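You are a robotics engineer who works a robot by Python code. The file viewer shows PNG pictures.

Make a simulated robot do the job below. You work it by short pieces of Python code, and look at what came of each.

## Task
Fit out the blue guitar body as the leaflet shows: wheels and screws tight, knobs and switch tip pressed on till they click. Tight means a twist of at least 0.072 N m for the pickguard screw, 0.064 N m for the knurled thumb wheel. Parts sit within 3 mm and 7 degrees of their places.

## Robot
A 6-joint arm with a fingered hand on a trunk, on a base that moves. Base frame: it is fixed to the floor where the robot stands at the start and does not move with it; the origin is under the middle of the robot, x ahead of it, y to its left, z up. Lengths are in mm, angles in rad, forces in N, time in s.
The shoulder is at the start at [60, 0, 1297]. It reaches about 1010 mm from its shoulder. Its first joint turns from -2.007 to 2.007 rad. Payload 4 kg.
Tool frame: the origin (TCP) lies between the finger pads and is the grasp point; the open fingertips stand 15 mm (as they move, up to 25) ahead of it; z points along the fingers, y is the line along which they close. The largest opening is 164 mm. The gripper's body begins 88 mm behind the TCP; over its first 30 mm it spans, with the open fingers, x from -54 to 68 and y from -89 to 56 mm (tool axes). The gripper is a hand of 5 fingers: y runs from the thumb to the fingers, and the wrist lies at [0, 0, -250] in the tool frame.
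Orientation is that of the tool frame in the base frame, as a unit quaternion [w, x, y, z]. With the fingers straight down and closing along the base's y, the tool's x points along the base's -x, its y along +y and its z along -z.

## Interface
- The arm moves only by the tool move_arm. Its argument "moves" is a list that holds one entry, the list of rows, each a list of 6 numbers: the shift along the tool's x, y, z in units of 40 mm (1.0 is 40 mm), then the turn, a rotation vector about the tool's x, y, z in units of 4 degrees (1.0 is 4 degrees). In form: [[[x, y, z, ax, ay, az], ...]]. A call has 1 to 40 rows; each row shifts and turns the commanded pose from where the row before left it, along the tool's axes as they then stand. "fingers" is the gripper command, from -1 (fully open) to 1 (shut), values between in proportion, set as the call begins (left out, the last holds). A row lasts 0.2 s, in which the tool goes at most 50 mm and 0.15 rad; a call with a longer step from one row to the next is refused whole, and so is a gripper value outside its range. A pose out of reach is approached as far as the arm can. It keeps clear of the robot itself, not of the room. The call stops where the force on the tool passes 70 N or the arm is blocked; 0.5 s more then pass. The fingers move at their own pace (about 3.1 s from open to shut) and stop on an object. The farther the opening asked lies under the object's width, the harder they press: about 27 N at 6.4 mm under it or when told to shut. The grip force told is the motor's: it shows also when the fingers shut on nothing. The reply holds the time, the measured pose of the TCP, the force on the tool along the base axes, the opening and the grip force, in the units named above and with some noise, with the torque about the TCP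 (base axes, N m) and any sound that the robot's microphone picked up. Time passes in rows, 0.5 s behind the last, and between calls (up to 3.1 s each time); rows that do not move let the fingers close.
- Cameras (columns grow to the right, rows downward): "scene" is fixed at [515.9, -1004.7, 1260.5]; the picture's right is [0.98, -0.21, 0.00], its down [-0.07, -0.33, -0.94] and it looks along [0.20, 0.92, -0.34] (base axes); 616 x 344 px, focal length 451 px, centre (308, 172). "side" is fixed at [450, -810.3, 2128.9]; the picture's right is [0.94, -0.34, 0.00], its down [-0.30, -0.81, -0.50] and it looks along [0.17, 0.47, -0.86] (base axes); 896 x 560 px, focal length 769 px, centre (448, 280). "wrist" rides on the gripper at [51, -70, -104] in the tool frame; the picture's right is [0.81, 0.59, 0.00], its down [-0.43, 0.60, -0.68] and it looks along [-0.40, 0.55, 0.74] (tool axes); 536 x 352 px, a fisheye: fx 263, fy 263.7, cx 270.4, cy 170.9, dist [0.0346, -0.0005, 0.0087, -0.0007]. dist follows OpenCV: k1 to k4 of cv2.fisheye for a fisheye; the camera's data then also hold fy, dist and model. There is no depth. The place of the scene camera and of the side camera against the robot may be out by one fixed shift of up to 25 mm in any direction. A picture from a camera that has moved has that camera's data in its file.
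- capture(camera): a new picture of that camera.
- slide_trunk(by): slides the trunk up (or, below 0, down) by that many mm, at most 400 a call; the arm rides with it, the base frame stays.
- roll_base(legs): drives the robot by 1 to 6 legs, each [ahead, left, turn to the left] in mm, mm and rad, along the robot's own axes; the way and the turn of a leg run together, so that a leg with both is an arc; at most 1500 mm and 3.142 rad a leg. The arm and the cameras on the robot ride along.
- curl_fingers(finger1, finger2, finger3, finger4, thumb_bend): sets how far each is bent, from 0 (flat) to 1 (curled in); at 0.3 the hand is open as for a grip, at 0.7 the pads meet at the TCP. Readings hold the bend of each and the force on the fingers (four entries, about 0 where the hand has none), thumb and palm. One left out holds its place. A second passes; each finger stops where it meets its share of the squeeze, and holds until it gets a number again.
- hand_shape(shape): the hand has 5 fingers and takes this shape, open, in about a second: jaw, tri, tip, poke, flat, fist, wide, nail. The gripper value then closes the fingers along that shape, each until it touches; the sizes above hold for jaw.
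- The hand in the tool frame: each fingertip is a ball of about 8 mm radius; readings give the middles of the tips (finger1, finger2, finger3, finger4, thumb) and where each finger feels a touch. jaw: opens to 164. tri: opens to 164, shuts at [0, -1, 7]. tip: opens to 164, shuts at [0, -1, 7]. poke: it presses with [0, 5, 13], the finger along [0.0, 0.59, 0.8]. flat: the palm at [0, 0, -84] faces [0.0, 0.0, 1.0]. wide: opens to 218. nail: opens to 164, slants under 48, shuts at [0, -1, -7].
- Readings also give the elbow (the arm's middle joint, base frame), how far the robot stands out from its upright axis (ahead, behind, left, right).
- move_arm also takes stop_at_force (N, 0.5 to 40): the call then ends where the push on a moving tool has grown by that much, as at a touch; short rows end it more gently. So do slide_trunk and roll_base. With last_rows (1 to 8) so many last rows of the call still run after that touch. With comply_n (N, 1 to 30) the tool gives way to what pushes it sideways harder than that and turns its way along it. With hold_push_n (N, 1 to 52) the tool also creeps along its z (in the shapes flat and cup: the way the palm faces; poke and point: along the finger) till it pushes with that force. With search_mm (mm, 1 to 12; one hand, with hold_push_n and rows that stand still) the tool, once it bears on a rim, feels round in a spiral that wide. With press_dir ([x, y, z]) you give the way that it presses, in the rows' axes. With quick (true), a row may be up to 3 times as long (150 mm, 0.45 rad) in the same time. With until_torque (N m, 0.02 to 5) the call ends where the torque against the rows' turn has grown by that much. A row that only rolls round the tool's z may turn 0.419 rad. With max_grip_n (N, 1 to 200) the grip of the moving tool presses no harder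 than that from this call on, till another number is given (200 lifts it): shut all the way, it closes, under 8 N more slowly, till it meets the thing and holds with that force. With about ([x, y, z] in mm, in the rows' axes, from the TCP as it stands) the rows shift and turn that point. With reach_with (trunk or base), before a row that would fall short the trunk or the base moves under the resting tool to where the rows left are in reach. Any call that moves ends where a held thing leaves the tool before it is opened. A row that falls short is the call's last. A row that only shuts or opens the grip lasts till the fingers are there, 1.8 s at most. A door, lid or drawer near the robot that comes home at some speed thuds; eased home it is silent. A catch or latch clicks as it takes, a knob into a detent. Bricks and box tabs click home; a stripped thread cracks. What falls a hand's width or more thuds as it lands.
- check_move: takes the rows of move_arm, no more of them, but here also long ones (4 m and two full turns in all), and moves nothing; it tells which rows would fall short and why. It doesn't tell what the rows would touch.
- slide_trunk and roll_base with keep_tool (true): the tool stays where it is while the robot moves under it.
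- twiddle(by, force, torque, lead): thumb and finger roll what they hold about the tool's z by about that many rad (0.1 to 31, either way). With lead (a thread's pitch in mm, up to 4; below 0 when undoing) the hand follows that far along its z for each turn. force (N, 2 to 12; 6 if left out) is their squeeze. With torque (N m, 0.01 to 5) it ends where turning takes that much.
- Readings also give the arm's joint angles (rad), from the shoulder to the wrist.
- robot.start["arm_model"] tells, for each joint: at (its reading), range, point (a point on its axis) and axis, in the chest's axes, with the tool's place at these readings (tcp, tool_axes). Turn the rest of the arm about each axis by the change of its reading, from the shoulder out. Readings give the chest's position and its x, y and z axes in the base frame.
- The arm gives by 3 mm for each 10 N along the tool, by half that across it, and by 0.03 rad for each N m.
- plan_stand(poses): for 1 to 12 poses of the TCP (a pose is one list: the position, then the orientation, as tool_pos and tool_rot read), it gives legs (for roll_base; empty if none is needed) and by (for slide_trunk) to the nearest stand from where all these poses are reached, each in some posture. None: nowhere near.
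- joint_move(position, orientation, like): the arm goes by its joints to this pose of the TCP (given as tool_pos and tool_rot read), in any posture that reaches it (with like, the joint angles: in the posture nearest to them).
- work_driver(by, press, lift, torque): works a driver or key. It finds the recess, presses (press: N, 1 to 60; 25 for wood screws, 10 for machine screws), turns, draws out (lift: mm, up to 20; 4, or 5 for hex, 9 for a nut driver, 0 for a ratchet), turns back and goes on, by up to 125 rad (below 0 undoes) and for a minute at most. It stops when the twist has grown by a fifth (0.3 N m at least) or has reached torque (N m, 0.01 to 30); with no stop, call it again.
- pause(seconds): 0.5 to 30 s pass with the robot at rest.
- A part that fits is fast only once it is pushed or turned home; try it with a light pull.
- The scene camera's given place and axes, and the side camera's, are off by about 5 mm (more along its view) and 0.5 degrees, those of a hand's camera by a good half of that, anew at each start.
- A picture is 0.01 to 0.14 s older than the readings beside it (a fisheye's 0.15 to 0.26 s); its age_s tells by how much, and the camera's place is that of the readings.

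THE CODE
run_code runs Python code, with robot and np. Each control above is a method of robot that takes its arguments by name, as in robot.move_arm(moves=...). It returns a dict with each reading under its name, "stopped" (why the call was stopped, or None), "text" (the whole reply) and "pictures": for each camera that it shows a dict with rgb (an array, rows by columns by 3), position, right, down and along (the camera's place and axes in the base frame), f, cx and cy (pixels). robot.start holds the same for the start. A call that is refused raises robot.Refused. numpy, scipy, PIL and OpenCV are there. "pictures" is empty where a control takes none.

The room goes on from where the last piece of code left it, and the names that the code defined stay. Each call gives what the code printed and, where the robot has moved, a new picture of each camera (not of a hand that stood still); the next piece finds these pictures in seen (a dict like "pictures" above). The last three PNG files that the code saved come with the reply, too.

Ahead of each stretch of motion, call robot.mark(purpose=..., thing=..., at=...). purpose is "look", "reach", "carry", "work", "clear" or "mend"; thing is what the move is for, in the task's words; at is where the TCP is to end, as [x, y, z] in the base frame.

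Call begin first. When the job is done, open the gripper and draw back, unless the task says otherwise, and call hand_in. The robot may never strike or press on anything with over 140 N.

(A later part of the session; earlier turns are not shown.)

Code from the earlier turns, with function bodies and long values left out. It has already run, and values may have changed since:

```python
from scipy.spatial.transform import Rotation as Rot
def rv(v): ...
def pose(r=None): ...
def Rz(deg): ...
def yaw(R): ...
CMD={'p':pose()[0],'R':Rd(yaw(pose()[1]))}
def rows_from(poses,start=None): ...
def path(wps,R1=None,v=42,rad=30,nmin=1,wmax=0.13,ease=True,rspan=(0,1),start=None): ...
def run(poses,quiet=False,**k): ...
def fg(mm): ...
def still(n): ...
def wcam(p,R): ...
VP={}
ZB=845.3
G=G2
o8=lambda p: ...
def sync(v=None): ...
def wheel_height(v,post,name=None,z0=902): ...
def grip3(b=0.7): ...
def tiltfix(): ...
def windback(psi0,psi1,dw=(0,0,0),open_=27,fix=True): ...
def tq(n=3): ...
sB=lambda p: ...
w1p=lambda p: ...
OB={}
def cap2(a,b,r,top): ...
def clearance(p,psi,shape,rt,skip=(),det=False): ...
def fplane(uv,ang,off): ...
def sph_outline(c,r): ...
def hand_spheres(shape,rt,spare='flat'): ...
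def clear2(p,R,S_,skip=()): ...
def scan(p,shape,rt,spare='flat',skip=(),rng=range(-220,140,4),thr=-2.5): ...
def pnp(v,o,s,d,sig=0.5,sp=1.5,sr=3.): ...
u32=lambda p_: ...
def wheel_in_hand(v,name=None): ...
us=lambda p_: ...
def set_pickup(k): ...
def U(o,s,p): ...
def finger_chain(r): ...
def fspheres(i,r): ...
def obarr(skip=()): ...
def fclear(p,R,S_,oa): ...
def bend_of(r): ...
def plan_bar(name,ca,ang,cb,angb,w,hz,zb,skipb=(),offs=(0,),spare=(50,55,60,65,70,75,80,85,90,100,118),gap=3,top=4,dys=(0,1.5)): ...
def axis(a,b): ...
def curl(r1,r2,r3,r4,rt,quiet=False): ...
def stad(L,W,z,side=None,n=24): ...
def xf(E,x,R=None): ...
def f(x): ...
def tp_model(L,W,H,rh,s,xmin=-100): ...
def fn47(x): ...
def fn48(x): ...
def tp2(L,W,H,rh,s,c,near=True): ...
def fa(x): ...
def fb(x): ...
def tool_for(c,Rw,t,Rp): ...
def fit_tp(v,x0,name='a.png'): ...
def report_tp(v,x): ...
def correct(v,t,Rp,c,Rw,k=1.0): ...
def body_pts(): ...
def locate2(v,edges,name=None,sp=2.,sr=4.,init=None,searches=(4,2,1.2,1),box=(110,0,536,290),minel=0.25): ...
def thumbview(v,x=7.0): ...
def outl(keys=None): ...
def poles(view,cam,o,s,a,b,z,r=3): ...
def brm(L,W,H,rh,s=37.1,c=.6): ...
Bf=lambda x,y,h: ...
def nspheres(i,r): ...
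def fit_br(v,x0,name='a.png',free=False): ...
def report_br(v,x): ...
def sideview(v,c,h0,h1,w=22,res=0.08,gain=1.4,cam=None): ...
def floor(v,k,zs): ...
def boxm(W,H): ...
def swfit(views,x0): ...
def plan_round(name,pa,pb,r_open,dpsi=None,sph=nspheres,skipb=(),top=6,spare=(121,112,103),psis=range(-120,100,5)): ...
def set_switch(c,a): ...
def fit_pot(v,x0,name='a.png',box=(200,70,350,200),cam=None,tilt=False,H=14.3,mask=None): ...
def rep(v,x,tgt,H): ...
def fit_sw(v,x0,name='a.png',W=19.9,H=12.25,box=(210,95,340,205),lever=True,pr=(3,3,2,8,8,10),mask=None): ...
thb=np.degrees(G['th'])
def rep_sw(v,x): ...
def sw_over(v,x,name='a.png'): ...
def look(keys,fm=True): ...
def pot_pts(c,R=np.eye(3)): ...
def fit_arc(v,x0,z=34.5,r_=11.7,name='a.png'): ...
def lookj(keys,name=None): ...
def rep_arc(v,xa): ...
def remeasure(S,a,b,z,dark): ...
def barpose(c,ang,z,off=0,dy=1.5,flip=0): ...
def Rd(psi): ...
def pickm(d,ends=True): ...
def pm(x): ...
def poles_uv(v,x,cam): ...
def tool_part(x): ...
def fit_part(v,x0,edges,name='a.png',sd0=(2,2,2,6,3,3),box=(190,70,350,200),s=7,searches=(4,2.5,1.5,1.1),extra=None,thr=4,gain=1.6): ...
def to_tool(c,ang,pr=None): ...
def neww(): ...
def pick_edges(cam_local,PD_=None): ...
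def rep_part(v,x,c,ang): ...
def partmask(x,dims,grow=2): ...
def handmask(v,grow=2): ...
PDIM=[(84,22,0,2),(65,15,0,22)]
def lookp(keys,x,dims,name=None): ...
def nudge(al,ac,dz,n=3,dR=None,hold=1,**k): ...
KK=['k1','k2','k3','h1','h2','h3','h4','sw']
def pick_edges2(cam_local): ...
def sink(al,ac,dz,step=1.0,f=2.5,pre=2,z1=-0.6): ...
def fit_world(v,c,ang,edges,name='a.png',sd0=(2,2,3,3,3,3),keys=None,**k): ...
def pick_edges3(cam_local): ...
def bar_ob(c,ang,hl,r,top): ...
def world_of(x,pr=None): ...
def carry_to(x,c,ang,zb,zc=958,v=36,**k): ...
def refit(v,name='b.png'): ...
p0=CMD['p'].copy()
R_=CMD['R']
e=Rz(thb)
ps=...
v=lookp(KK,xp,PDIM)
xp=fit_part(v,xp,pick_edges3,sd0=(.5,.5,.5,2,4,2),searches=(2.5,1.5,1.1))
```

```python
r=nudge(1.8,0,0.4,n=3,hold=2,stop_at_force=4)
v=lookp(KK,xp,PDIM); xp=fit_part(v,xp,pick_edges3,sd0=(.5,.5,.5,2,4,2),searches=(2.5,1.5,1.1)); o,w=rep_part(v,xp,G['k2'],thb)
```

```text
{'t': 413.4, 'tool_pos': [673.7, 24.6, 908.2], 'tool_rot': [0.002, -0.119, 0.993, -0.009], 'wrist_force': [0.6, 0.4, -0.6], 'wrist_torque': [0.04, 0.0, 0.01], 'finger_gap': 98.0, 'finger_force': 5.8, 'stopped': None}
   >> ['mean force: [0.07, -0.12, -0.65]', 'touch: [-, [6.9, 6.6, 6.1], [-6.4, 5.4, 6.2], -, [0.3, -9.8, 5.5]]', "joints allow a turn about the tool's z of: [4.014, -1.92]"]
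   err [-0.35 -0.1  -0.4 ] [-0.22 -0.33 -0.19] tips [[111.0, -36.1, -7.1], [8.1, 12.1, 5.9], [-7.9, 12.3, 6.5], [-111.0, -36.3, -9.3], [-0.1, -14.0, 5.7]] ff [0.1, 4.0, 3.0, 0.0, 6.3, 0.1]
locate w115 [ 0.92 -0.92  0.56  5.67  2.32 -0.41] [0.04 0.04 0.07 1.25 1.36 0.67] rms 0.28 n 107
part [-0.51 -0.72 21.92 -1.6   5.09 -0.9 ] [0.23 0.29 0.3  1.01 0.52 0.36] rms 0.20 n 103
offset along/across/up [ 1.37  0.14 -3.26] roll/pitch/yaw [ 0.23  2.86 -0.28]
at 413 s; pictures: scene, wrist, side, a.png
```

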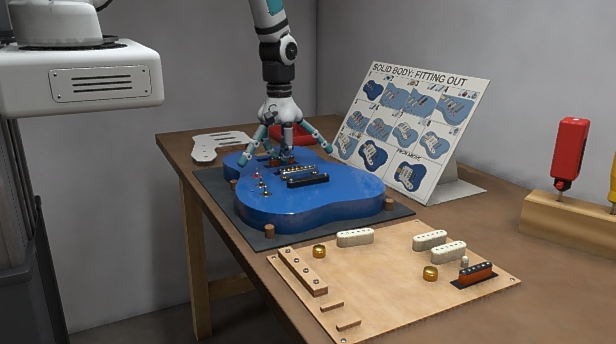

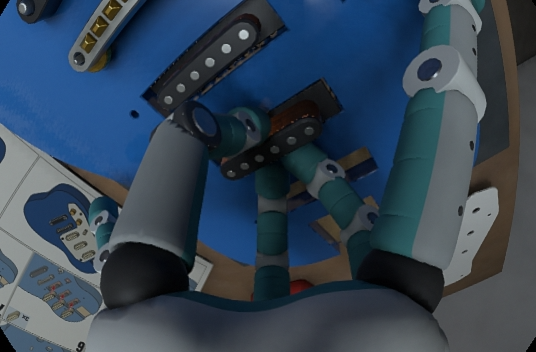

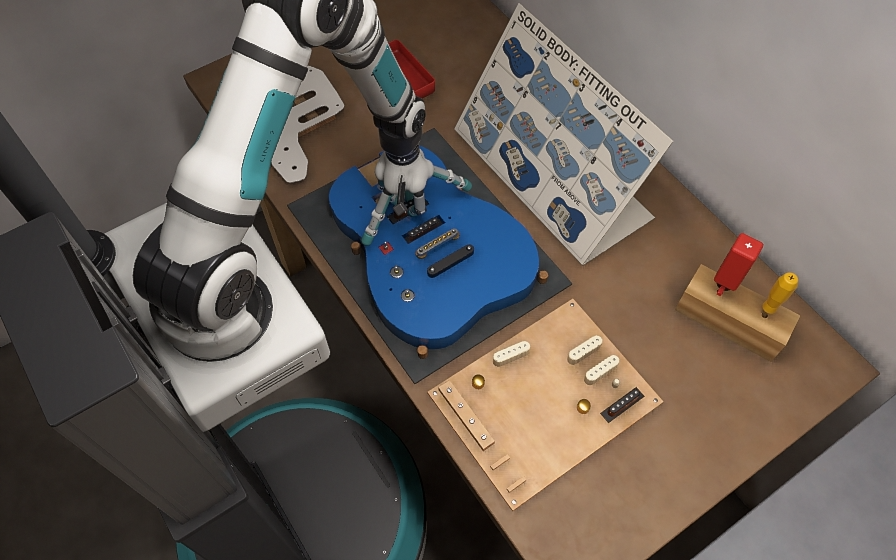

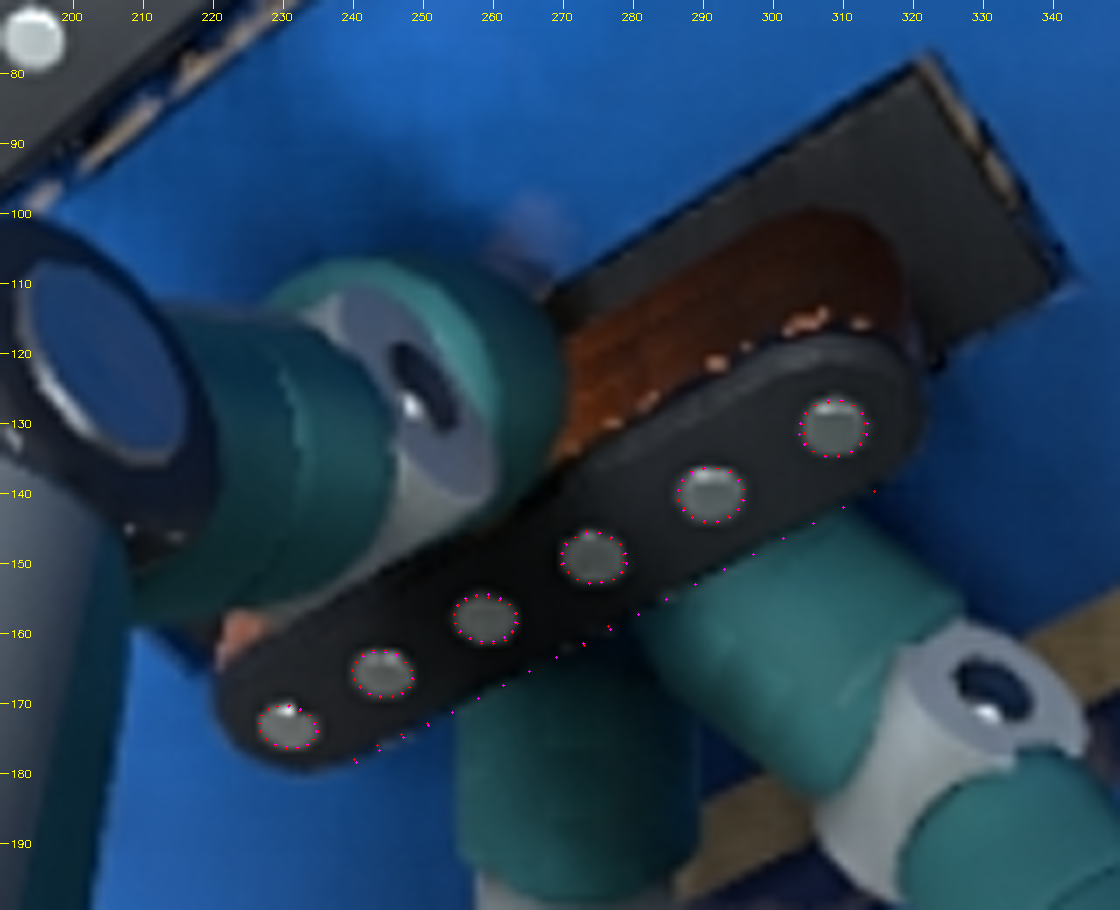

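```python
robot.mark(purpose="clear",thing="pickup (A)",at=(CMD['p']+[0,0,40]).tolist())
r=run(still(3),fingers=fg(21))
v=neww(); x=fit_world(v,np.r_[G['k2'][:2],G['z']-13],thb,pick_edges3,keys=KK,sd0=(1,1,3,1,3,3))
OB.pop('pickA'); OB['pk2']=bar_ob(G['k2'],thb,26,7.5,900)
cB,aB=axis('pB1','pB2')
plan_bar('pickB',cB,aB,G['k1'],thb,14.7,16,885,top=8,dys=(1.5,),spare=(110,118),offs=(0,-5,-8,5,10,13),gap=3.5)
```

```text
{'t': 415.1, 'tool_pos': [673.6, 24.6, 908.4], 'tool_rot': [0.002, -0.119, 0.993, -0.009], 'wrist_force': [-0.3, -0.6, 0.2], 'wrist_torque': [0.0, -0.02, -0.03], 'finger_gap': 22.1, 'finger_force': 0.1, 'stopped': None}
   >> ['mean force: [-0.2, -0.2, -0.28]', "joints allow a turn about the tool's z of: [4.014, -1.92]"]
   err [-0.45 -0.1  -0.2 ] [-0.22 -0.33 -0.19] tips [[113.1, -36.4, -11.1], [10.9, 14.3, 6.0], [-10.1, 14.2, 6.0], [-112.0, -35.8, -9.8], [-0.2, -19.3, 6.4]] ff [0.1, 0.0, 0.0, 0.1, 0.1, 0.0]
locate w116 [ 0.69 -0.99  0.74  4.06  2.74  2.  ] [0.06 0.04 0.08 1.21 1.33 0.69] rms 0.28 n 107
part [-0.57 -0.67 32.   -1.58 -0.14 -1.33] [0.36 0.35 0.46 0.76 0.89 0.53] rms 0.24 n 115
offset along/across/up [  1.07   0.03 -12.96] roll/pitch/yaw [ 0.12 -0.08  0.13]
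(9.3, 'psi 195.0->194.4 off -8 dy 1.5', (9.3, 'tip'), (15.3, 'pk2'), [((52.1, 'cover3'), 118), ((35.8, 'knobF'), 118)])
(9.3, 'psi 195.0->374.4 off -8 dy 1.5', (9.3, 'tip'), (13.9, 'pk2'), [((52.1, 'cover3'), 118), ((35.8, 'knobF'), 118)])
(6.8, 'psi 195.0->194.4 off -5 dy 1.5', (6.8, 'tip'), (15.3, 'pk2'), [((54.4, 'cover3'), 118), ((33.5, 'knobF'), 118)])
(6.8, 'psi 195.0->374.4 off -5 dy 1.5', (6.8, 'tip'), (13.9, 'pk2'), [((54.4, 'cover3'), 118), ((33.5, 'knobF'), 118)])
(5.0, 'psi 15.0->14.4 off 13 dy 1.5', (5.0, 'tip'), (13.9, 'pk2'), [((52.6, 'pickB'), 118), ((70.9, 'pickB'), 118)])
(5.0, 'psi 15.0->194.4 off 13 dy 1.5', (5.0, 'tip'), (15.3, 'pk2'), [((52.6, 'pickB'), 118), ((70.9, 'pickB'), 118)])
(3.1, 'psi 195.0->194.4 off 0 dy 1.5', (3.1, 'tip'), (15.3, 'pk2'), [((57.9, 'cover3'), 118), ((29.6, 'knobF'), 118)])
(3.1, 'psi 195.0->374.4 off 0 dy 1.5', (3.1, 'tip'), (13.9, 'pk2'), [((57.9, 'cover3'), 118), ((29.6, 'knobF'), 118)])
at 415 s; pictures: scene, wrist, side, a.png
```

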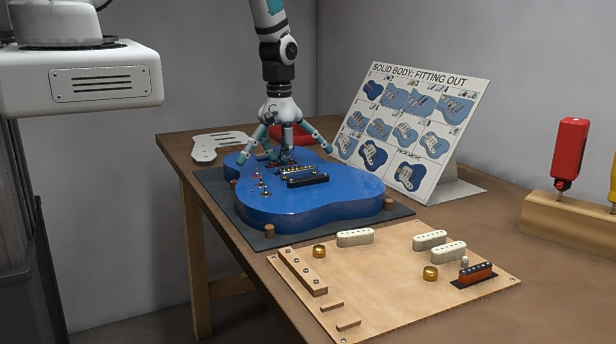

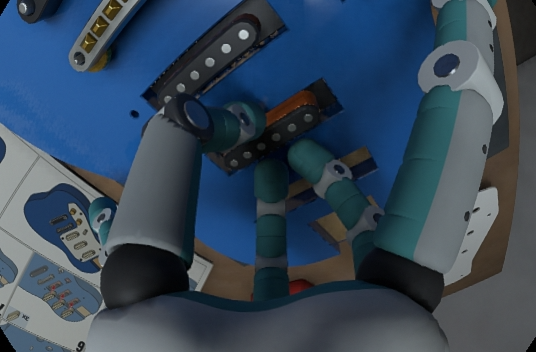

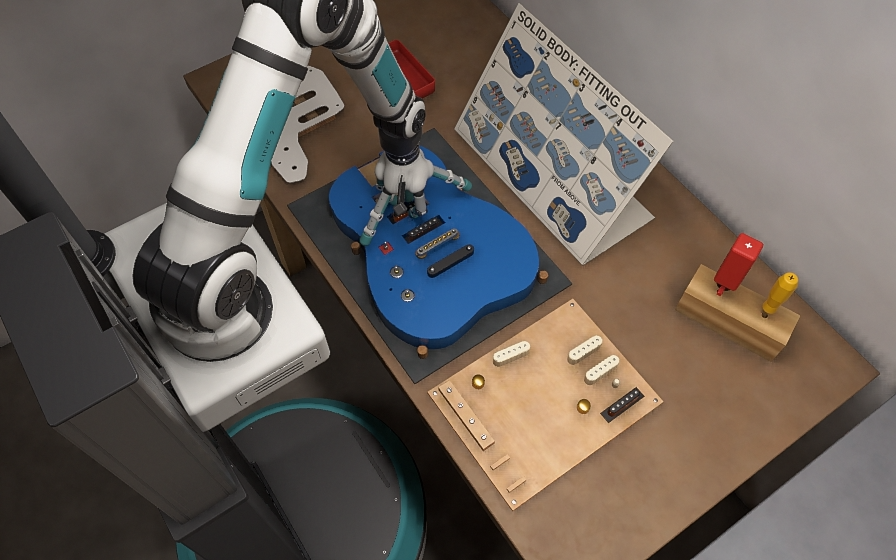

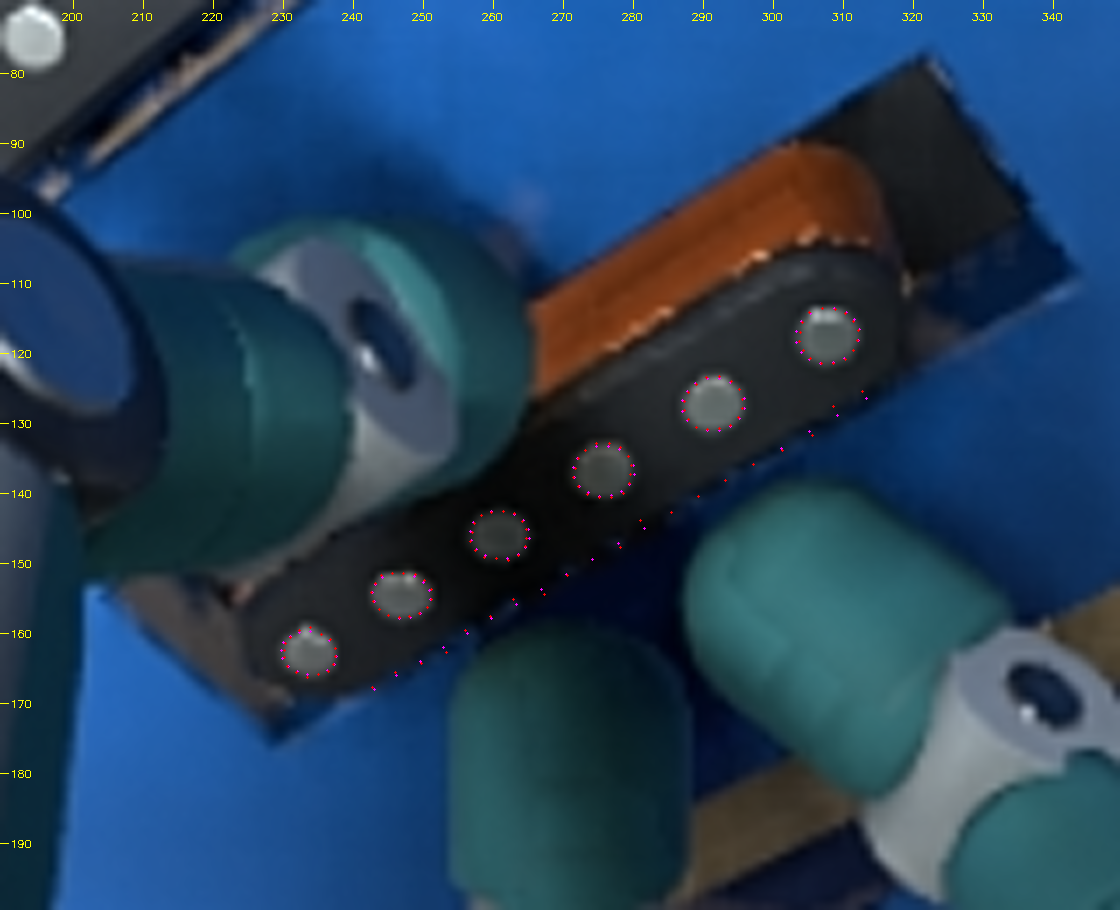

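```python
sv=OB.pop('pickB'); OB['pk1']=bar_ob(G['k1'],thb,26,7.5,900)
for k in '123':
  for kk in ('k1','k3'):
    c,ang=axis('c%s1'%k,'c%s2'%k); print('cover',k,kk)
    plan_bar('cover'+k,c,ang,G[kk],thb,21,17.5,888,top=5,dys=(1.5,),spare=(110,118),offs=(0,-6,6),gap=2.5,skipb=('p'+kk,))
OB['pickB']=sv; OB.pop('pk1')
print(robot.check_move(moves=[rows_from([(np.array([900,-467,880.]),Rd(-165)),(np.array([660,75,915.]),Rd(-165))][:1])])['text'] if False else '')
```

```text
cover 1 k1
(15.9, 'psi 183.6->194.4 off 0 dy 1.5', (32.0, 'body'), (15.9, 'pk2'), [((59.1, 'body'), 118), ((18.9, 'body'), 118)])
(15.9, 'psi 183.6->194.4 off -6 dy 1.5', (31.8, 'body'), (15.9, 'pk2'), [((56.1, 'cover1'), 118), ((19.5, 'body'), 118)])
(15.9, 'psi 183.6->194.4 off 6 dy 1.5', (32.2, 'body'), (15.9, 'pk2'), [((61.5, 'body'), 118), ((18.6, 'body'), 118)])
(14.8, 'psi 183.6->374.4 off 0 dy 1.5', (32.0, 'body'), (14.8, 'pk2'), [((59.1, 'body'), 118), ((18.9, 'body'), 118)])
(14.8, 'psi 183.6->374.4 off -6 dy 1.5', (31.8, 'body'), (14.8, 'pk2'), [((56.1, 'cover1'), 118), ((19.5, 'body'), 118)])
cover 1 k3
(3.9, 'psi 183.6->194.4 off 0 dy 1.5', (32.0, 'body'), (3.9, 'bridgep'), [((59.1, 'body'), 118), ((18.9, 'body'), 118)])
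(3.9, 'psi 183.6->194.4 off -6 dy 1.5', (31.8, 'body'), (3.9, 'bridgep'), [((56.1, 'cover1'), 118), ((19.5, 'body'), 118)])
(3.9, 'psi 183.6->194.4 off 6 dy 1.5', (32.2, 'body'), (3.9, 'bridgep'), [((61.5, 'body'), 118), ((18.6, 'body'), 118)])
(3.2, 'psi 3.6->194.4 off -6 dy 1.5', (30.8, 'body'), (3.9, 'bridgep'), [((9.9, 'strip'), 118), ((3.2, 'cover2'), 118)])
(2.9, 'psi 3.6->194.4 off 0 dy 1.5', (33.6, 'body'), (3.9, 'bridgep'), [((10.3, 'strip'), 118), ((2.9, 'cover2'), 118)])
cover 2 k1
(1.0, 'psi 193.1->194.4 off -6 dy 1.5', (1.0, 'cover3'), (15.9, 'pk2'), [((55.8, 'cover2'), 118), ((15.1, 'cover1'), 118)])
(1.0, 'psi 193.1->374.4 off -6 dy 1.5', (1.0, 'cover3'), (14.8, 'pk2'), [((55.8, 'cover2'), 118), ((15.1, 'cover1'), 118)])
(0.9, 'psi 193.1->194.4 off 0 dy 1.5', (0.9, 'cover3'), (15.9, 'pk2'), [((60.1, 'cover2'), 118), ((14.2, 'cover1'), 118)])
(0.9, 'psi 193.1->374.4 off 0 dy 1.5', (0.9, 'cover3'), (14.8, 'pk2'), [((60.1, 'cover2'), 118), ((14.2, 'cover1'), 118)])
(0.8, 'psi 193.1->194.4 off 6 dy 1.5', (0.8, 'cover3'), (15.9, 'pk2'), [((64.3, 'cover2'), 118), ((13.3, 'cover1'), 118)])
cover 2 k3
(1.0, 'psi 193.1->194.4 off -6 dy 1.5', (1.0, 'cover3'), (3.9, 'bridgep'), [((55.8, 'cover2'), 118), ((15.1, 'cover1'), 118)])
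(1.0, 'psi 193.1->374.4 off -6 dy 1.5', (1.0, 'cover3'), (1.9, 'bridgep'), [((12.0, 'pot1p'), 118), ((15.1, 'cover1'), 118)])
(0.9, 'psi 193.1->194.4 off 0 dy 1.5', (0.9, 'cover3'), (3.9, 'bridgep'), [((60.1, 'cover2'), 118), ((14.2, 'cover1'), 118)])
(0.9, 'psi 193.1->374.4 off 0 dy 1.5', (0.9, 'cover3'), (1.9, 'bridgep'), [((15.1, 'pot1p'), 118), ((14.2, 'cover1'), 118)])
(0.8, 'psi 193.1->194.4 off 6 dy 1.5', (0.8, 'cover3'), (3.9, 'bridgep'), [((64.3, 'cover2'), 118), ((13.3, 'cover1'), 118)])
cover 3 k1
(-0.2, 'psi 194.4->194.4 off 0 dy 1.5', (-0.2, 'cover2'), (15.9, 'pk2'), [((57.9, 'cover2'), 118), ((58.3, 'knobF'), 118)])
(-0.2, 'psi 194.4->374.4 off 0 dy 1.5', (-0.2, 'cover2'), (14.8, 'pk2'), [((57.9, 'cover2'), 118), ((58.3, 'knobF'), 118)])
(-0.3, 'psi 14.4->14.4 off -6 dy 1.5', (-0.3, 'tip'), (14.8, 'pk2'), [((27.6, 'knobF'), 118), ((55.8, 'cover3'), 118)])
(-0.3, 'psi 14.4->194.4 off -6 dy 1.5', (-0.3, 'tip'), (15.9, 'pk2'), [((27.6, 'knobF'), 118), ((55.8, 'cover3'), 118)])
(-0.3, 'psi 194.4->194.4 off 6 dy 1.5', (-0.3, 'cover2'), (15.9, 'pk2'), [((62.5, 'cover2'), 118), ((53.7, 'cover2'), 118)])
cover 3 k3
(-0.2, 'psi 194.4->194.4 off 0 dy 1.5', (-0.2, 'cover2'), (3.9, 'bridgep'), [((57.9, 'cover2'), 118), ((28.6, 'swp'), 118)])
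(-0.2, 'psi 194.4->374.4 off 0 dy 1.5', (-0.2, 'cover2'), (1.9, 'bridgep'), [((15.1, 'pot1p'), 118), ((50.8, 'bridgep'), 118)])
(-0.3, 'psi 14.4->14.4 off -6 dy 1.5', (-0.3, 'tip'), (1.9, 'bridgep'), [((18.9, 'pot1p'), 118), ((46.0, 'bridgep'), 118)])
(-0.3, 'psi 14.4->194.4 off -6 dy 1.5', (-0.3, 'tip'), (3.9, 'bridgep'), [((27.6, 'knobF'), 118), ((25.8, 'swp'), 118)])
(-0.3, 'psi 194.4->194.4 off 6 dy 1.5', (-0.3, 'cover2'), (3.9, 'bridgep'), [((62.5, 'cover2'), 118), ((25.8, 'swp'), 118)])
at 415 s; pictures: none, as the robot has not moved
```

```python
def pathy(wps,R1,dpsi,v=42,rad=30,rspan=(0,1),wmax=0.135,start=None):
    """like path, with the turn about the vertical given (deg), so that its direction is sure"""
    p0,Ra=start or (CMD['p'],CMD['R']); n=1
    Rrest=Rz(-dpsi)@R1; wr=Rot.from_matrix(Rrest@Ra.T).as_rotvec()
    while True:
        ps=path(wps,Ra,v=v,rad=rad,nmin=n,start=start); n=len(ps)
        k=np.arange(n)+.5; u=np.clip(((np.arange(n)+1)/n-rspan[0])/(rspan[1]-rspan[0]),0,1)
        if np.max(np.diff(np.r_[0,u]))*(abs(np.radians(dpsi))+np.linalg.norm(wr))<=wmax: break
        n+=1
    return [(p,Rz(dpsi*g)@rv(wr*g)@Ra) for (p,_),g in zip(ps,u)]
def chk(ps):
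    r=robot.check_move(moves=[rows_from(ps)]); print(r['text'][:600])
pg,Rg=barpose(cB+[-.5,-.3,0],aB,ZB+24.3,off=-4,dy=1.0,flip=-180)
p0=CMD['p'].copy()
ps=[(p0+[0,0,6],CMD['R']),(p0+[0,0,24],CMD['R'])]
ps+=pathy([np.r_[p0[:2],960],np.r_[pg[:2],950],pg+[0,0,26]],Rg,yaw(Rg)-yaw(CMD['R']),v=42,rad=25,wmax=0.145,start=ps[-1])+[(pg+[0,0,22],Rg)]*2
print(len(ps),yaw(Rg)-yaw(CMD['R'])); chk(ps)
```

```text
26 -178.90383665193087
every row is in reach
fingertips at the last pose, as now bent (base frame): [[995.0, -406.0, 905.0], [909.0, -482.0, 888.0], [889.0, -486.0, 887.0], [778.0, -464.0, 903.0], [890.0, -452.0, 887.0]]
at 415 s; pictures: scene, wrist, side
```

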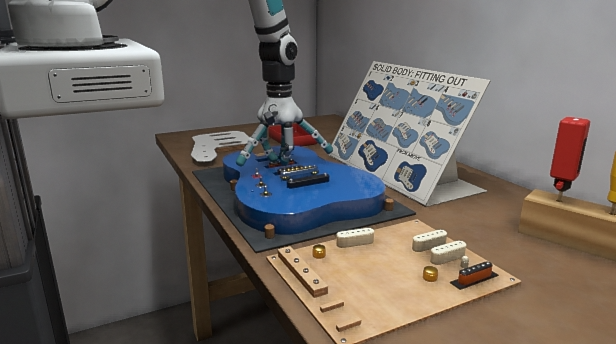

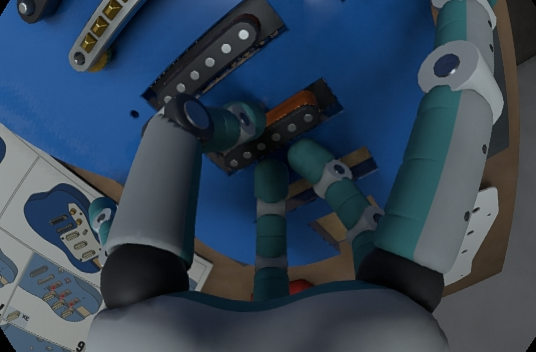

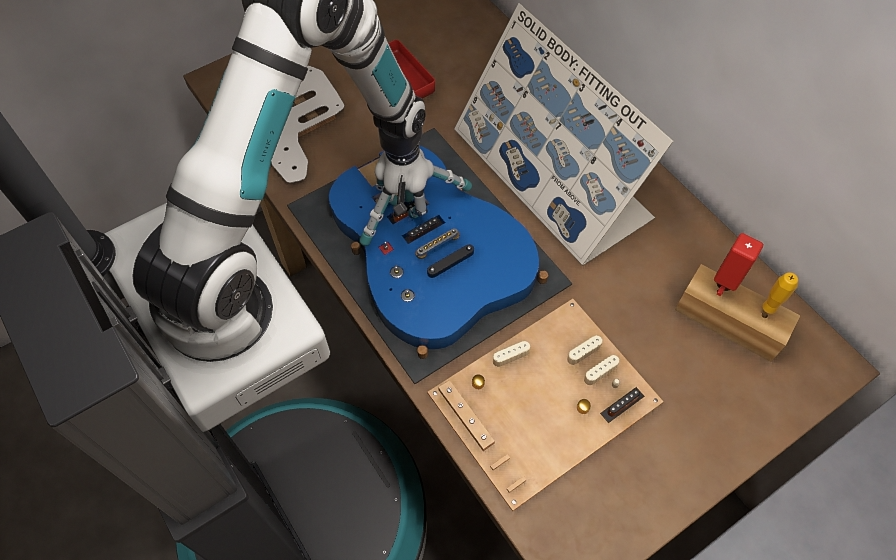

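```python
def pclear(ps,rs,skip=()):
    oa=obarr(skip); F=np.vstack([fspheres(i,r_) for i,r_ in enumerate(rs)])
    return [fclear(p,R,F,oa) for p,R in ps]
cl=pclear(ps,(119,20,20,119,20)); print(cl)
if min(c_[0] for c_ in cl[2:])>6:
    robot.mark(purpose="reach",thing="pickup (B)",at=pg.tolist())
    r=run(ps,fingers=fg(26))
    v=neww(); xa=fit_part(v,to_tool(np.r_[cB[:2],ZB],aB+180),pick_edges,box=(190,40,350,170)); print(world_of(xa)[:2])
```

```text
[(5.0, 'pk2'), (19.5, 'pk2'), (26.2, 'pk2'), (42.8, 'pk2'), (44.5, 'pk3'), (30.2, 'bridgep'), (27.9, 'bridgep'), (27.4, 'bridgep'), (33.8, 'stud2'), (39.2, 'stud2'), (46.7, 'bridgep'), (50.0, 'body'), (49.5, 'body'), (57.3, 'body'), (67.8, 'body'), (67.2, 'body'), (68.4, 'cover2'), (67.8, 'cover3'), (67.3, 'cover3'), (66.9, 'cover3'), (64.1, 'pickB'), (37.4, 'pickB'), (19.8, 'pickB'), (14.6, 'pickB'), (11.0, 'pickB'), (11.0, 'pickB')]
{'t': 421.3, 'tool_pos': [894.6, -471.4, 893.8], 'tool_rot': [0.002, 0.992, 0.128, 0.002], 'wrist_force': [0.0, 0.4, 0.0], 'wrist_torque': [0.02, 0.0, -0.01], 'finger_gap': 27.8, 'finger_force': 0.0, 'stopped': None}
   >> ["joints allow a turn about the tool's z of: [1.92, -3.84]"]
   err [-2.23 -2.25  2.2 ] [-0.2  -0.26 -0.25] tips [[113.1, -36.4, -11.1], [11.8, 16.8, 5.6], [-11.9, 17.2, 6.3], [-112.9, -35.5, -10.1], [0.2, -21.6, 6.6]] ff [0.0, 0.1, 0.0, 0.0, 0.1, 0.0]
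part [ 5.54 -2.75 47.89 -0.03  1.22 -1.47] [0.07 0.1  0.23 0.36 0.39 0.23] rms 0.24 n 122
(array([ 899.48, -467.5 ,  845.92]), np.float64(-164.45204742584016))
at 421 s; pictures: scene, wrist, side, a.png
```

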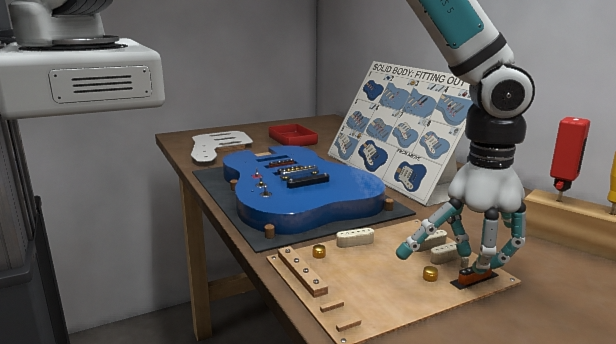

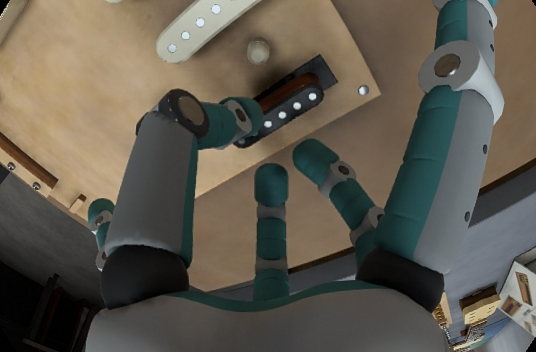

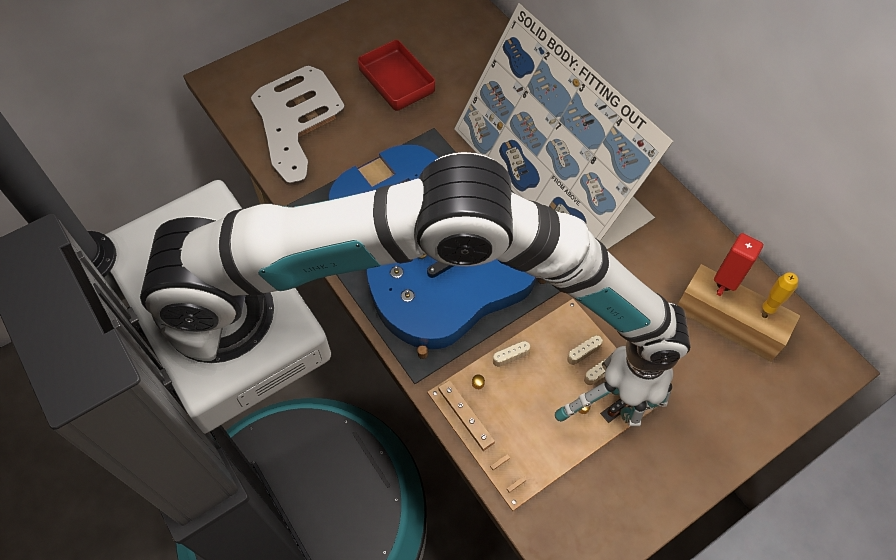

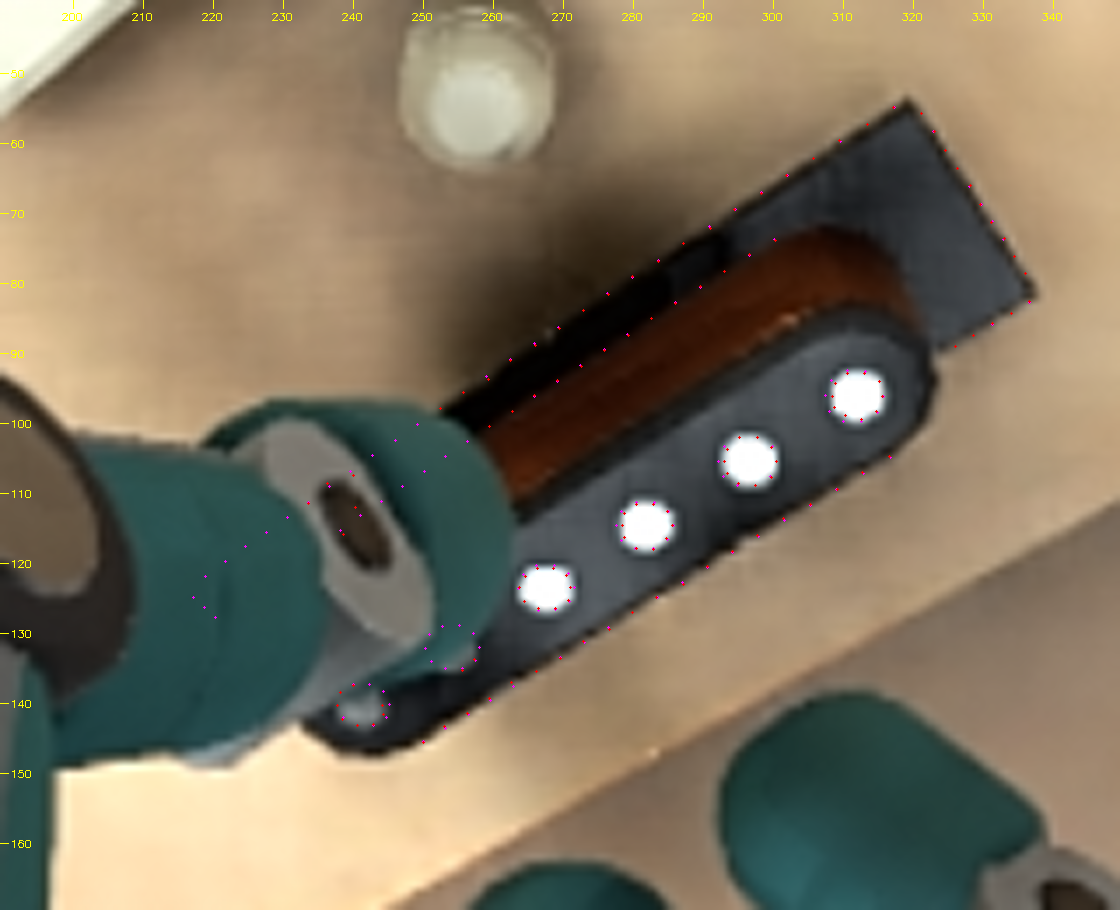

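```python
cB,aB,_=world_of(xa); aB+=180
print(wcam(*pose()).onz(np.array([257.6,54.0]),863))
pg,Rg=barpose(cB,aB,ZB+24.0,off=-3,dy=0.8,flip=-180)
ps=path([np.r_[pg[:2],885],pg],Rg,v=6,rad=5)
r=run(ps+[ps[-1]])
v=neww(); xa=fit_part(v,to_tool(cB,aB-180),pick_edges)
```

```text
[ 904.48 -428.    863.  ]
{'t': 423.0, 'tool_pos': [895.7, -472.4, 870.6], 'tool_rot': [0.002, 0.991, 0.133, 0.001], 'wrist_force': [0.1, -1.0, 0.4], 'wrist_torque': [0.0, 0.0, 0.0], 'finger_gap': 27.8, 'finger_force': 0.2, 'stopped': None}
   >> ["joints allow a turn about the tool's z of: [1.92, -3.84]"]
   err [-1.1  -3.32  1.3 ] [-0.21 -0.14 -0.26] tips [[113.1, -36.4, -11.1], [11.8, 16.8, 5.6], [-11.9, 17.2, 6.3], [-112.9, -35.5, -10.1], [0.2, -21.6, 6.6]] ff [0.0, 0.1, 0.0, 0.0, 0.0, 0.0]
part [ 6.12 -5.68 23.73 -0.91  3.32 -1.54] [0.06 0.11 0.2  0.51 0.43 0.3 ] rms 0.37 n 92
at 423 s; pictures: scene, wrist, side, a.png
```

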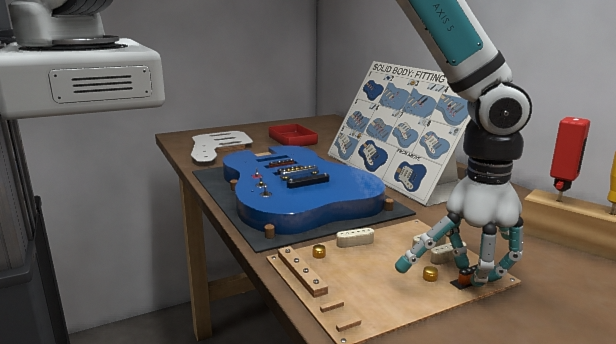

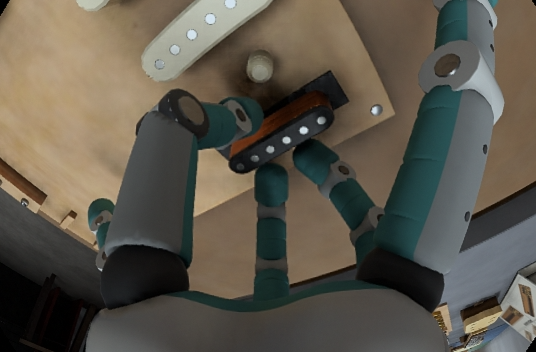

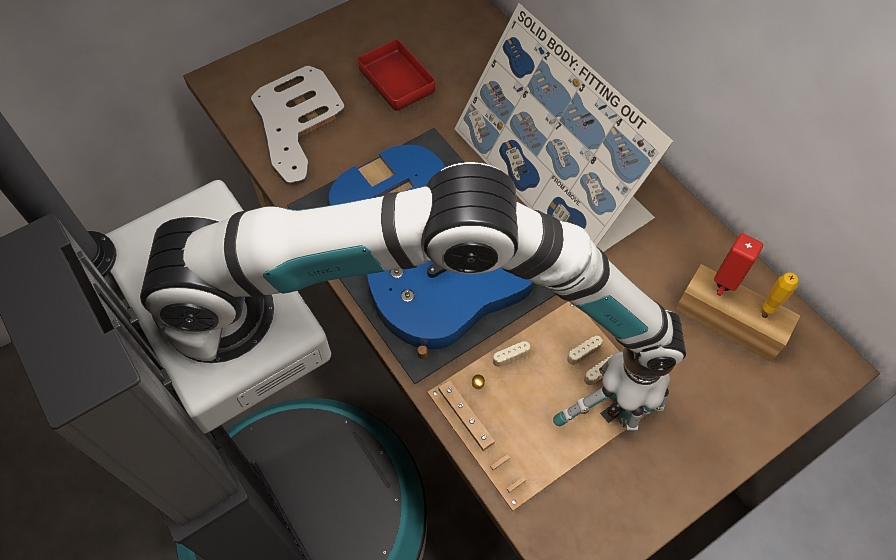

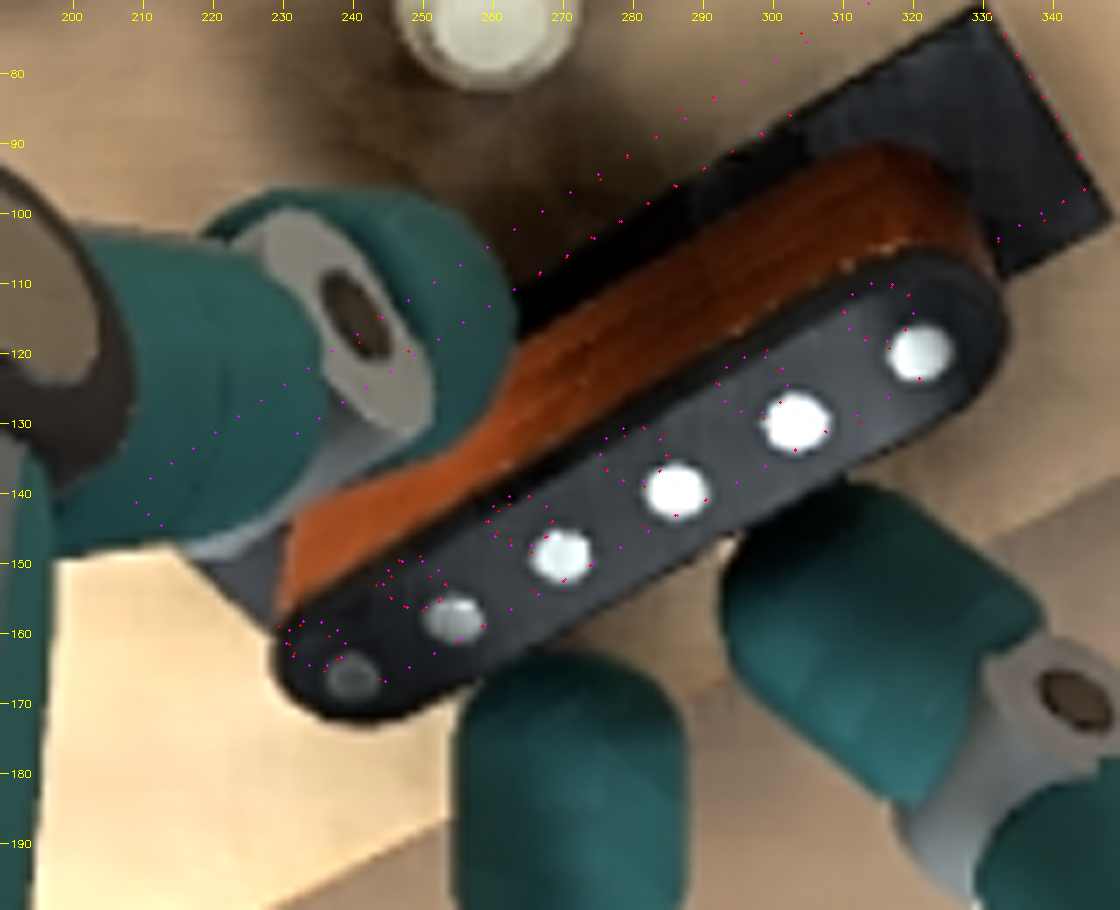

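```python
xa=fit_part(v,[6.3,-1.2,24,-.5,0,-.8],pick_edges)
```

```text
part [ 6.04 -1.2  24.03  0.2   1.06 -0.59] [0.06 0.09 0.15 0.37 0.34 0.25] rms 0.30 n 127
at 423 s; pictures: a.png
```

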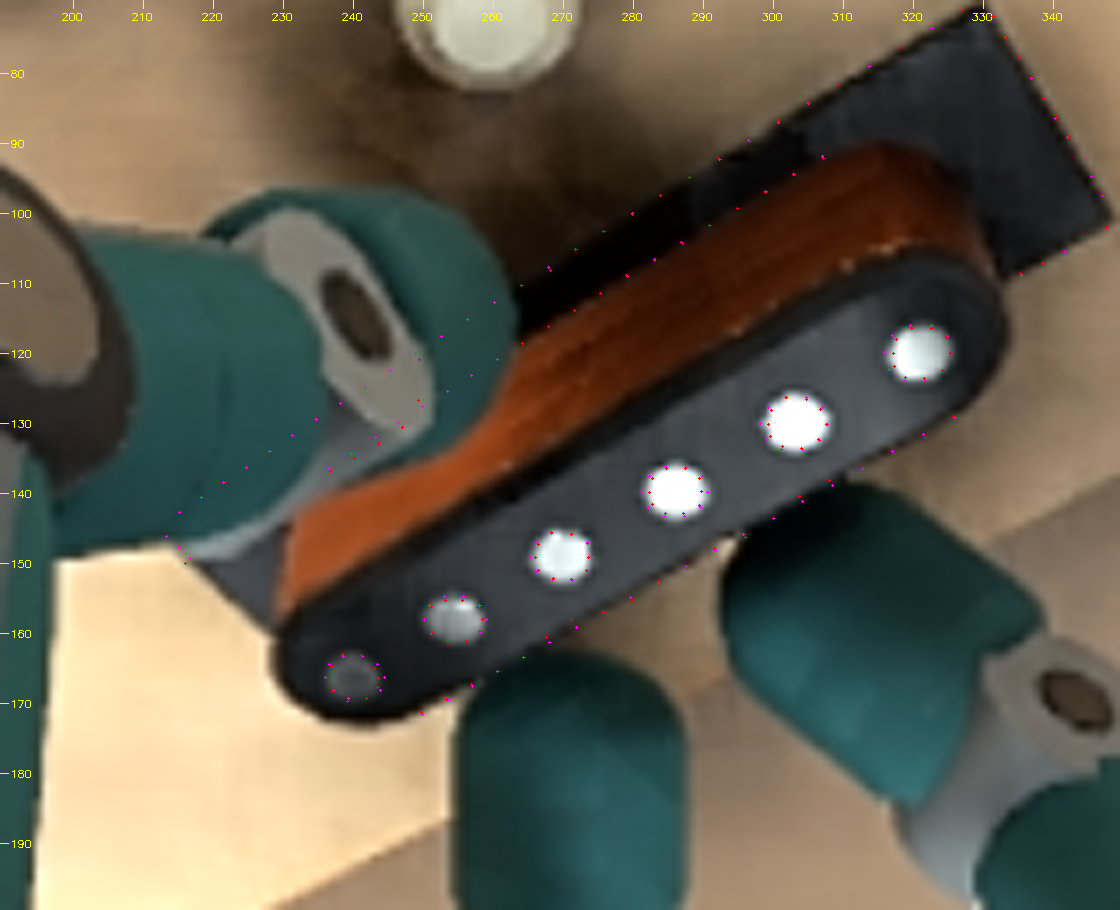

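```python
pg=CMD['p']+CMD['R']@[2.5,0.3,0.8]
r=run([(pg,CMD['R'])]*6,fingers=1,max_grip_n=7)
r=curl(0,None,None,0,None)
v=neww(); xg=fit_part(v,[3.3,-0.6,22.3,-1,0,-.6],pick_edges); xg2=fit_part(v,xg,pick_edges2,sd0=(.3,.3,.2,1,1,1),searches=(1.5,1.1),name=None)
```

```text
{'t': 424.7, 'tool_pos': [896.9, -469.4, 869.7], 'tool_rot': [0.002, 0.991, 0.133, 0.001], 'wrist_force': [0.5, -0.5, 0.7], 'wrist_torque': [-0.04, 0.01, 0.01], 'finger_gap': 13.4, 'finger_force': 6.9, 'stopped': None}
   >> ['mean force: [-0.12, -0.15, 0.12]', 'touch: [-, [7.4, 6.3, 7.2], [-6.6, 5.9, 6.6], -, [0.3, -8.8, 6.7]]', "joints allow a turn about the tool's z of: [1.92, -3.84]"]
   err [-2.39 -0.7   1.2 ] [-0.21 -0.14 -0.26] tips [[103.6, -32.9, -3.4], [7.2, 11.4, 7.2], [-8.5, 12.2, 6.2], [-103.1, -32.8, -3.1], [-0.2, -14.0, 7.4]] ff [0.0, 4.9, 3.0, 0.0, 7.5, 0.0]
{'t': 425.6, 'tool_pos': [896.8, -469.3, 869.8], 'tool_rot': [0.002, 0.991, 0.133, 0.001], 'wrist_force': [-0.4, 0.5, 0.4], 'wrist_torque': [0.03, -0.01, 0.0], 'finger_gap': 90.0, 'finger_force': 6.8, 'stopped': None}
   >> ['mean force: [-0.08, 0.01, 0.08]', 'touch: [-, [7.1, 6.6, 7.1], [-6.9, 6.0, 5.8], -, [0.4, -9.2, 7.0]]']
   r [108.47  13.48  14.87 111.54  14.  ] z [-2.4  7.2  6.2 -3.8  7.4] ff [0.0, 3.9, 3.0, 0.0, 6.7, 0.0] [0.14, 0.67, 0.67, 0.12, 0.67]
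part [ 3.45 -0.86 23.18  0.57  0.11  0.23] [0.06 0.09 0.14 0.38 0.31 0.24] rms 0.25 n 109
part [ 3.38 -0.89 23.25  0.95 -0.01  0.48] [0.11 0.08 0.14 0.32 0.38 0.27] rms 0.26 n 133
at 426 s; pictures: scene, wrist, side, a.png
```

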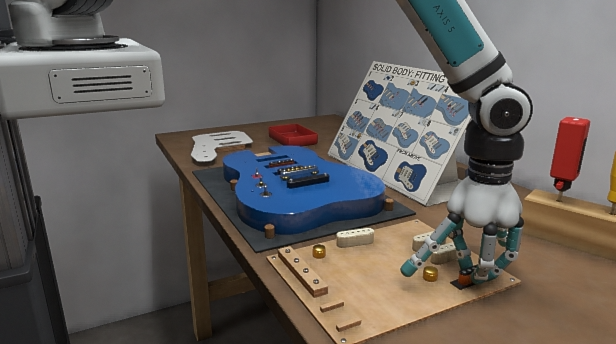

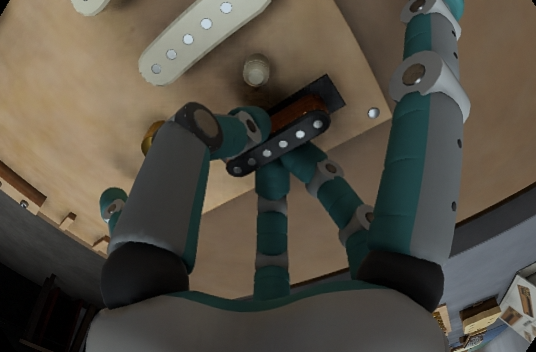

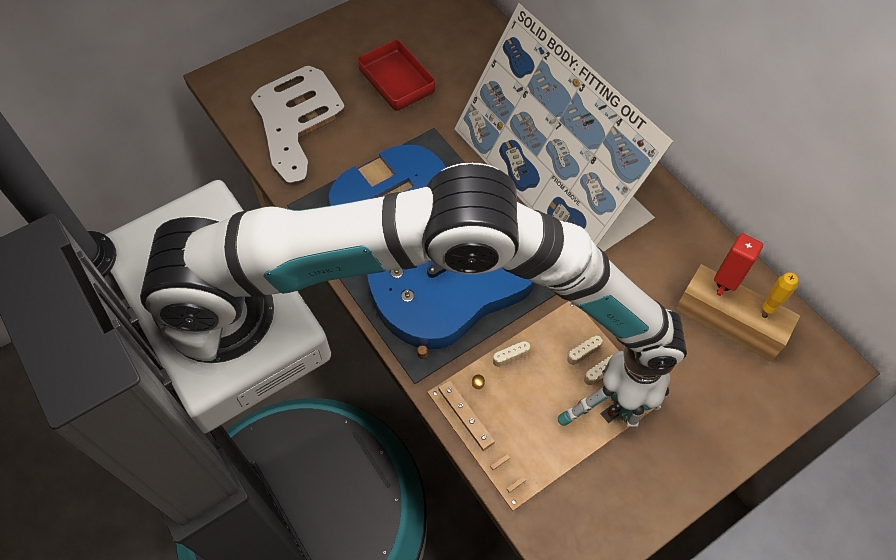

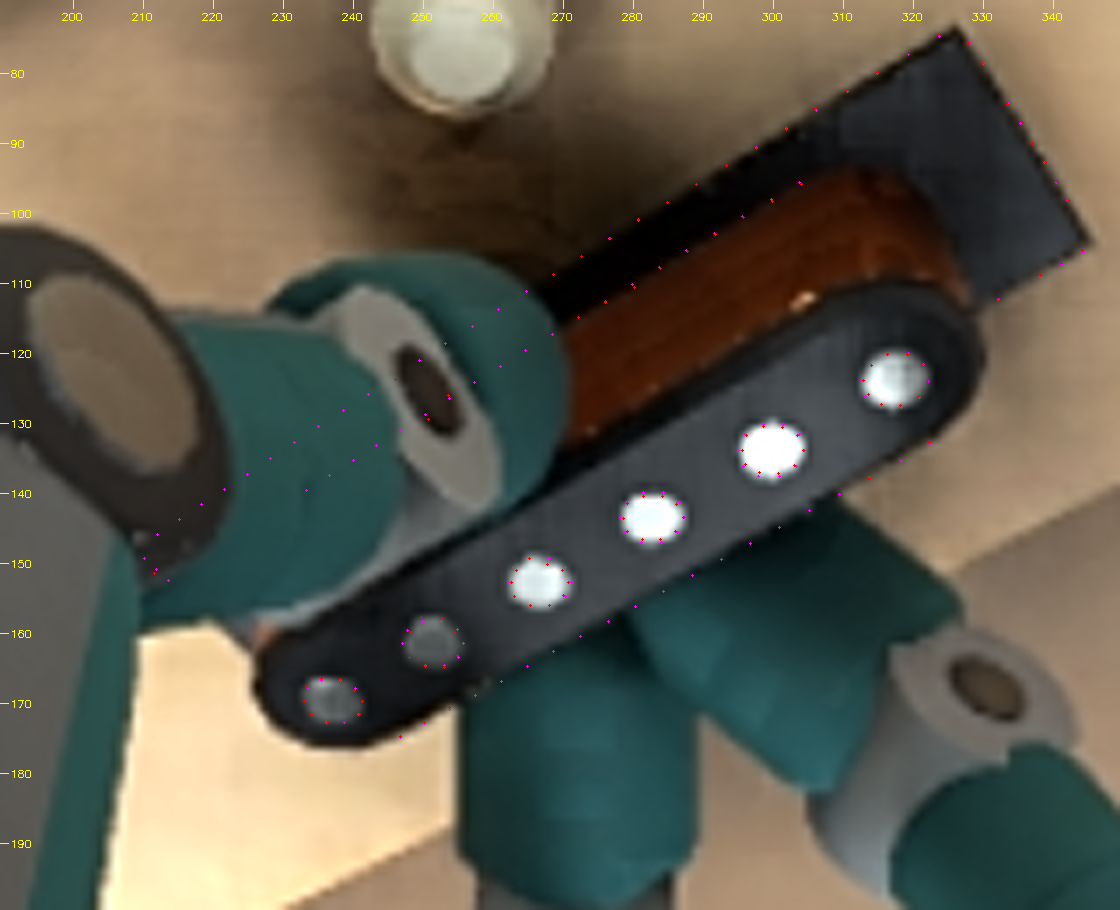

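```python
robot.mark(purpose="carry",thing="pickup (B)",at=[*G['k1'][:2],908])
r=carry_to(xg,G['k1'],thb-180,G['z']+6,v=40)
def rep_part(v,x,c,ang):
    p,R=VP[v]; t,Rp=tool_part(x); b=p+R@t; Rw=Rz(thb).T@R@Rp
    if Rw[0,0]<0: Rw=Rw@Rz(180)
    w=np.degrees(Rot.from_matrix(Rw).as_rotvec())
    o=Rz(thb).T@(b-np.r_[c[:2],G['z']]); print('offset along/across/up',o,'roll/pitch/yaw',w,'| lag',Rz(thb).T@(pose()[0]-CMD['p'])); return o,w
v=lookp(KK,xg,PDIM,name='a.png'); xp=refit(v); rep_part(v,xp,G['k1'],thb)
```

```text
{'t': 431.3, 'tool_pos': [657.1, 72.5, 918.5], 'tool_rot': [0.005, 0.992, 0.125, 0.001], 'wrist_force': [-0.5, 0.3, -1.3], 'wrist_torque': [-0.02, -0.01, -0.03], 'finger_gap': 96.8, 'finger_force': 6.6, 'stopped': None}
   >> ['touch: [-, [7.4, 5.9, 6.9], [-7.8, 6.2, 6.5], -, [0.4, -8.9, 7.1]]', "joints allow a turn about the tool's z of: [0.873, -5.061]"]
   err [-0.42 -0.63 -0.8 ] [-0.22 -0.17 -0.19] tips [[109.1, -36.1, -6.4], [7.2, 11.4, 7.2], [-8.5, 12.2, 6.2], [-106.6, -34.3, -6.0], [-0.2, -14.0, 7.4]] ff [0.0, 3.7, 3.2, 0.1, 6.3, 0.0]
locate w120 [-0.33 -0.5   0.51 -0.87 -0.75  1.06] [0.07 0.1  0.24 1.59 1.54 0.91] rms 0.29 n 87
part [ 2.89 -0.55 23.41 -0.19 -4.44  0.69] [0.13 0.09 0.14 0.33 0.46 0.32] rms 0.28 n 130
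offset along/across/up [-1.44 -1.38  5.56] roll/pitch/yaw [-0.97  2.4  -0.26] | lag [-0.57 -0.51 -0.8 ]
at 431 s; pictures: scene, wrist, side, a.png, b.png
```

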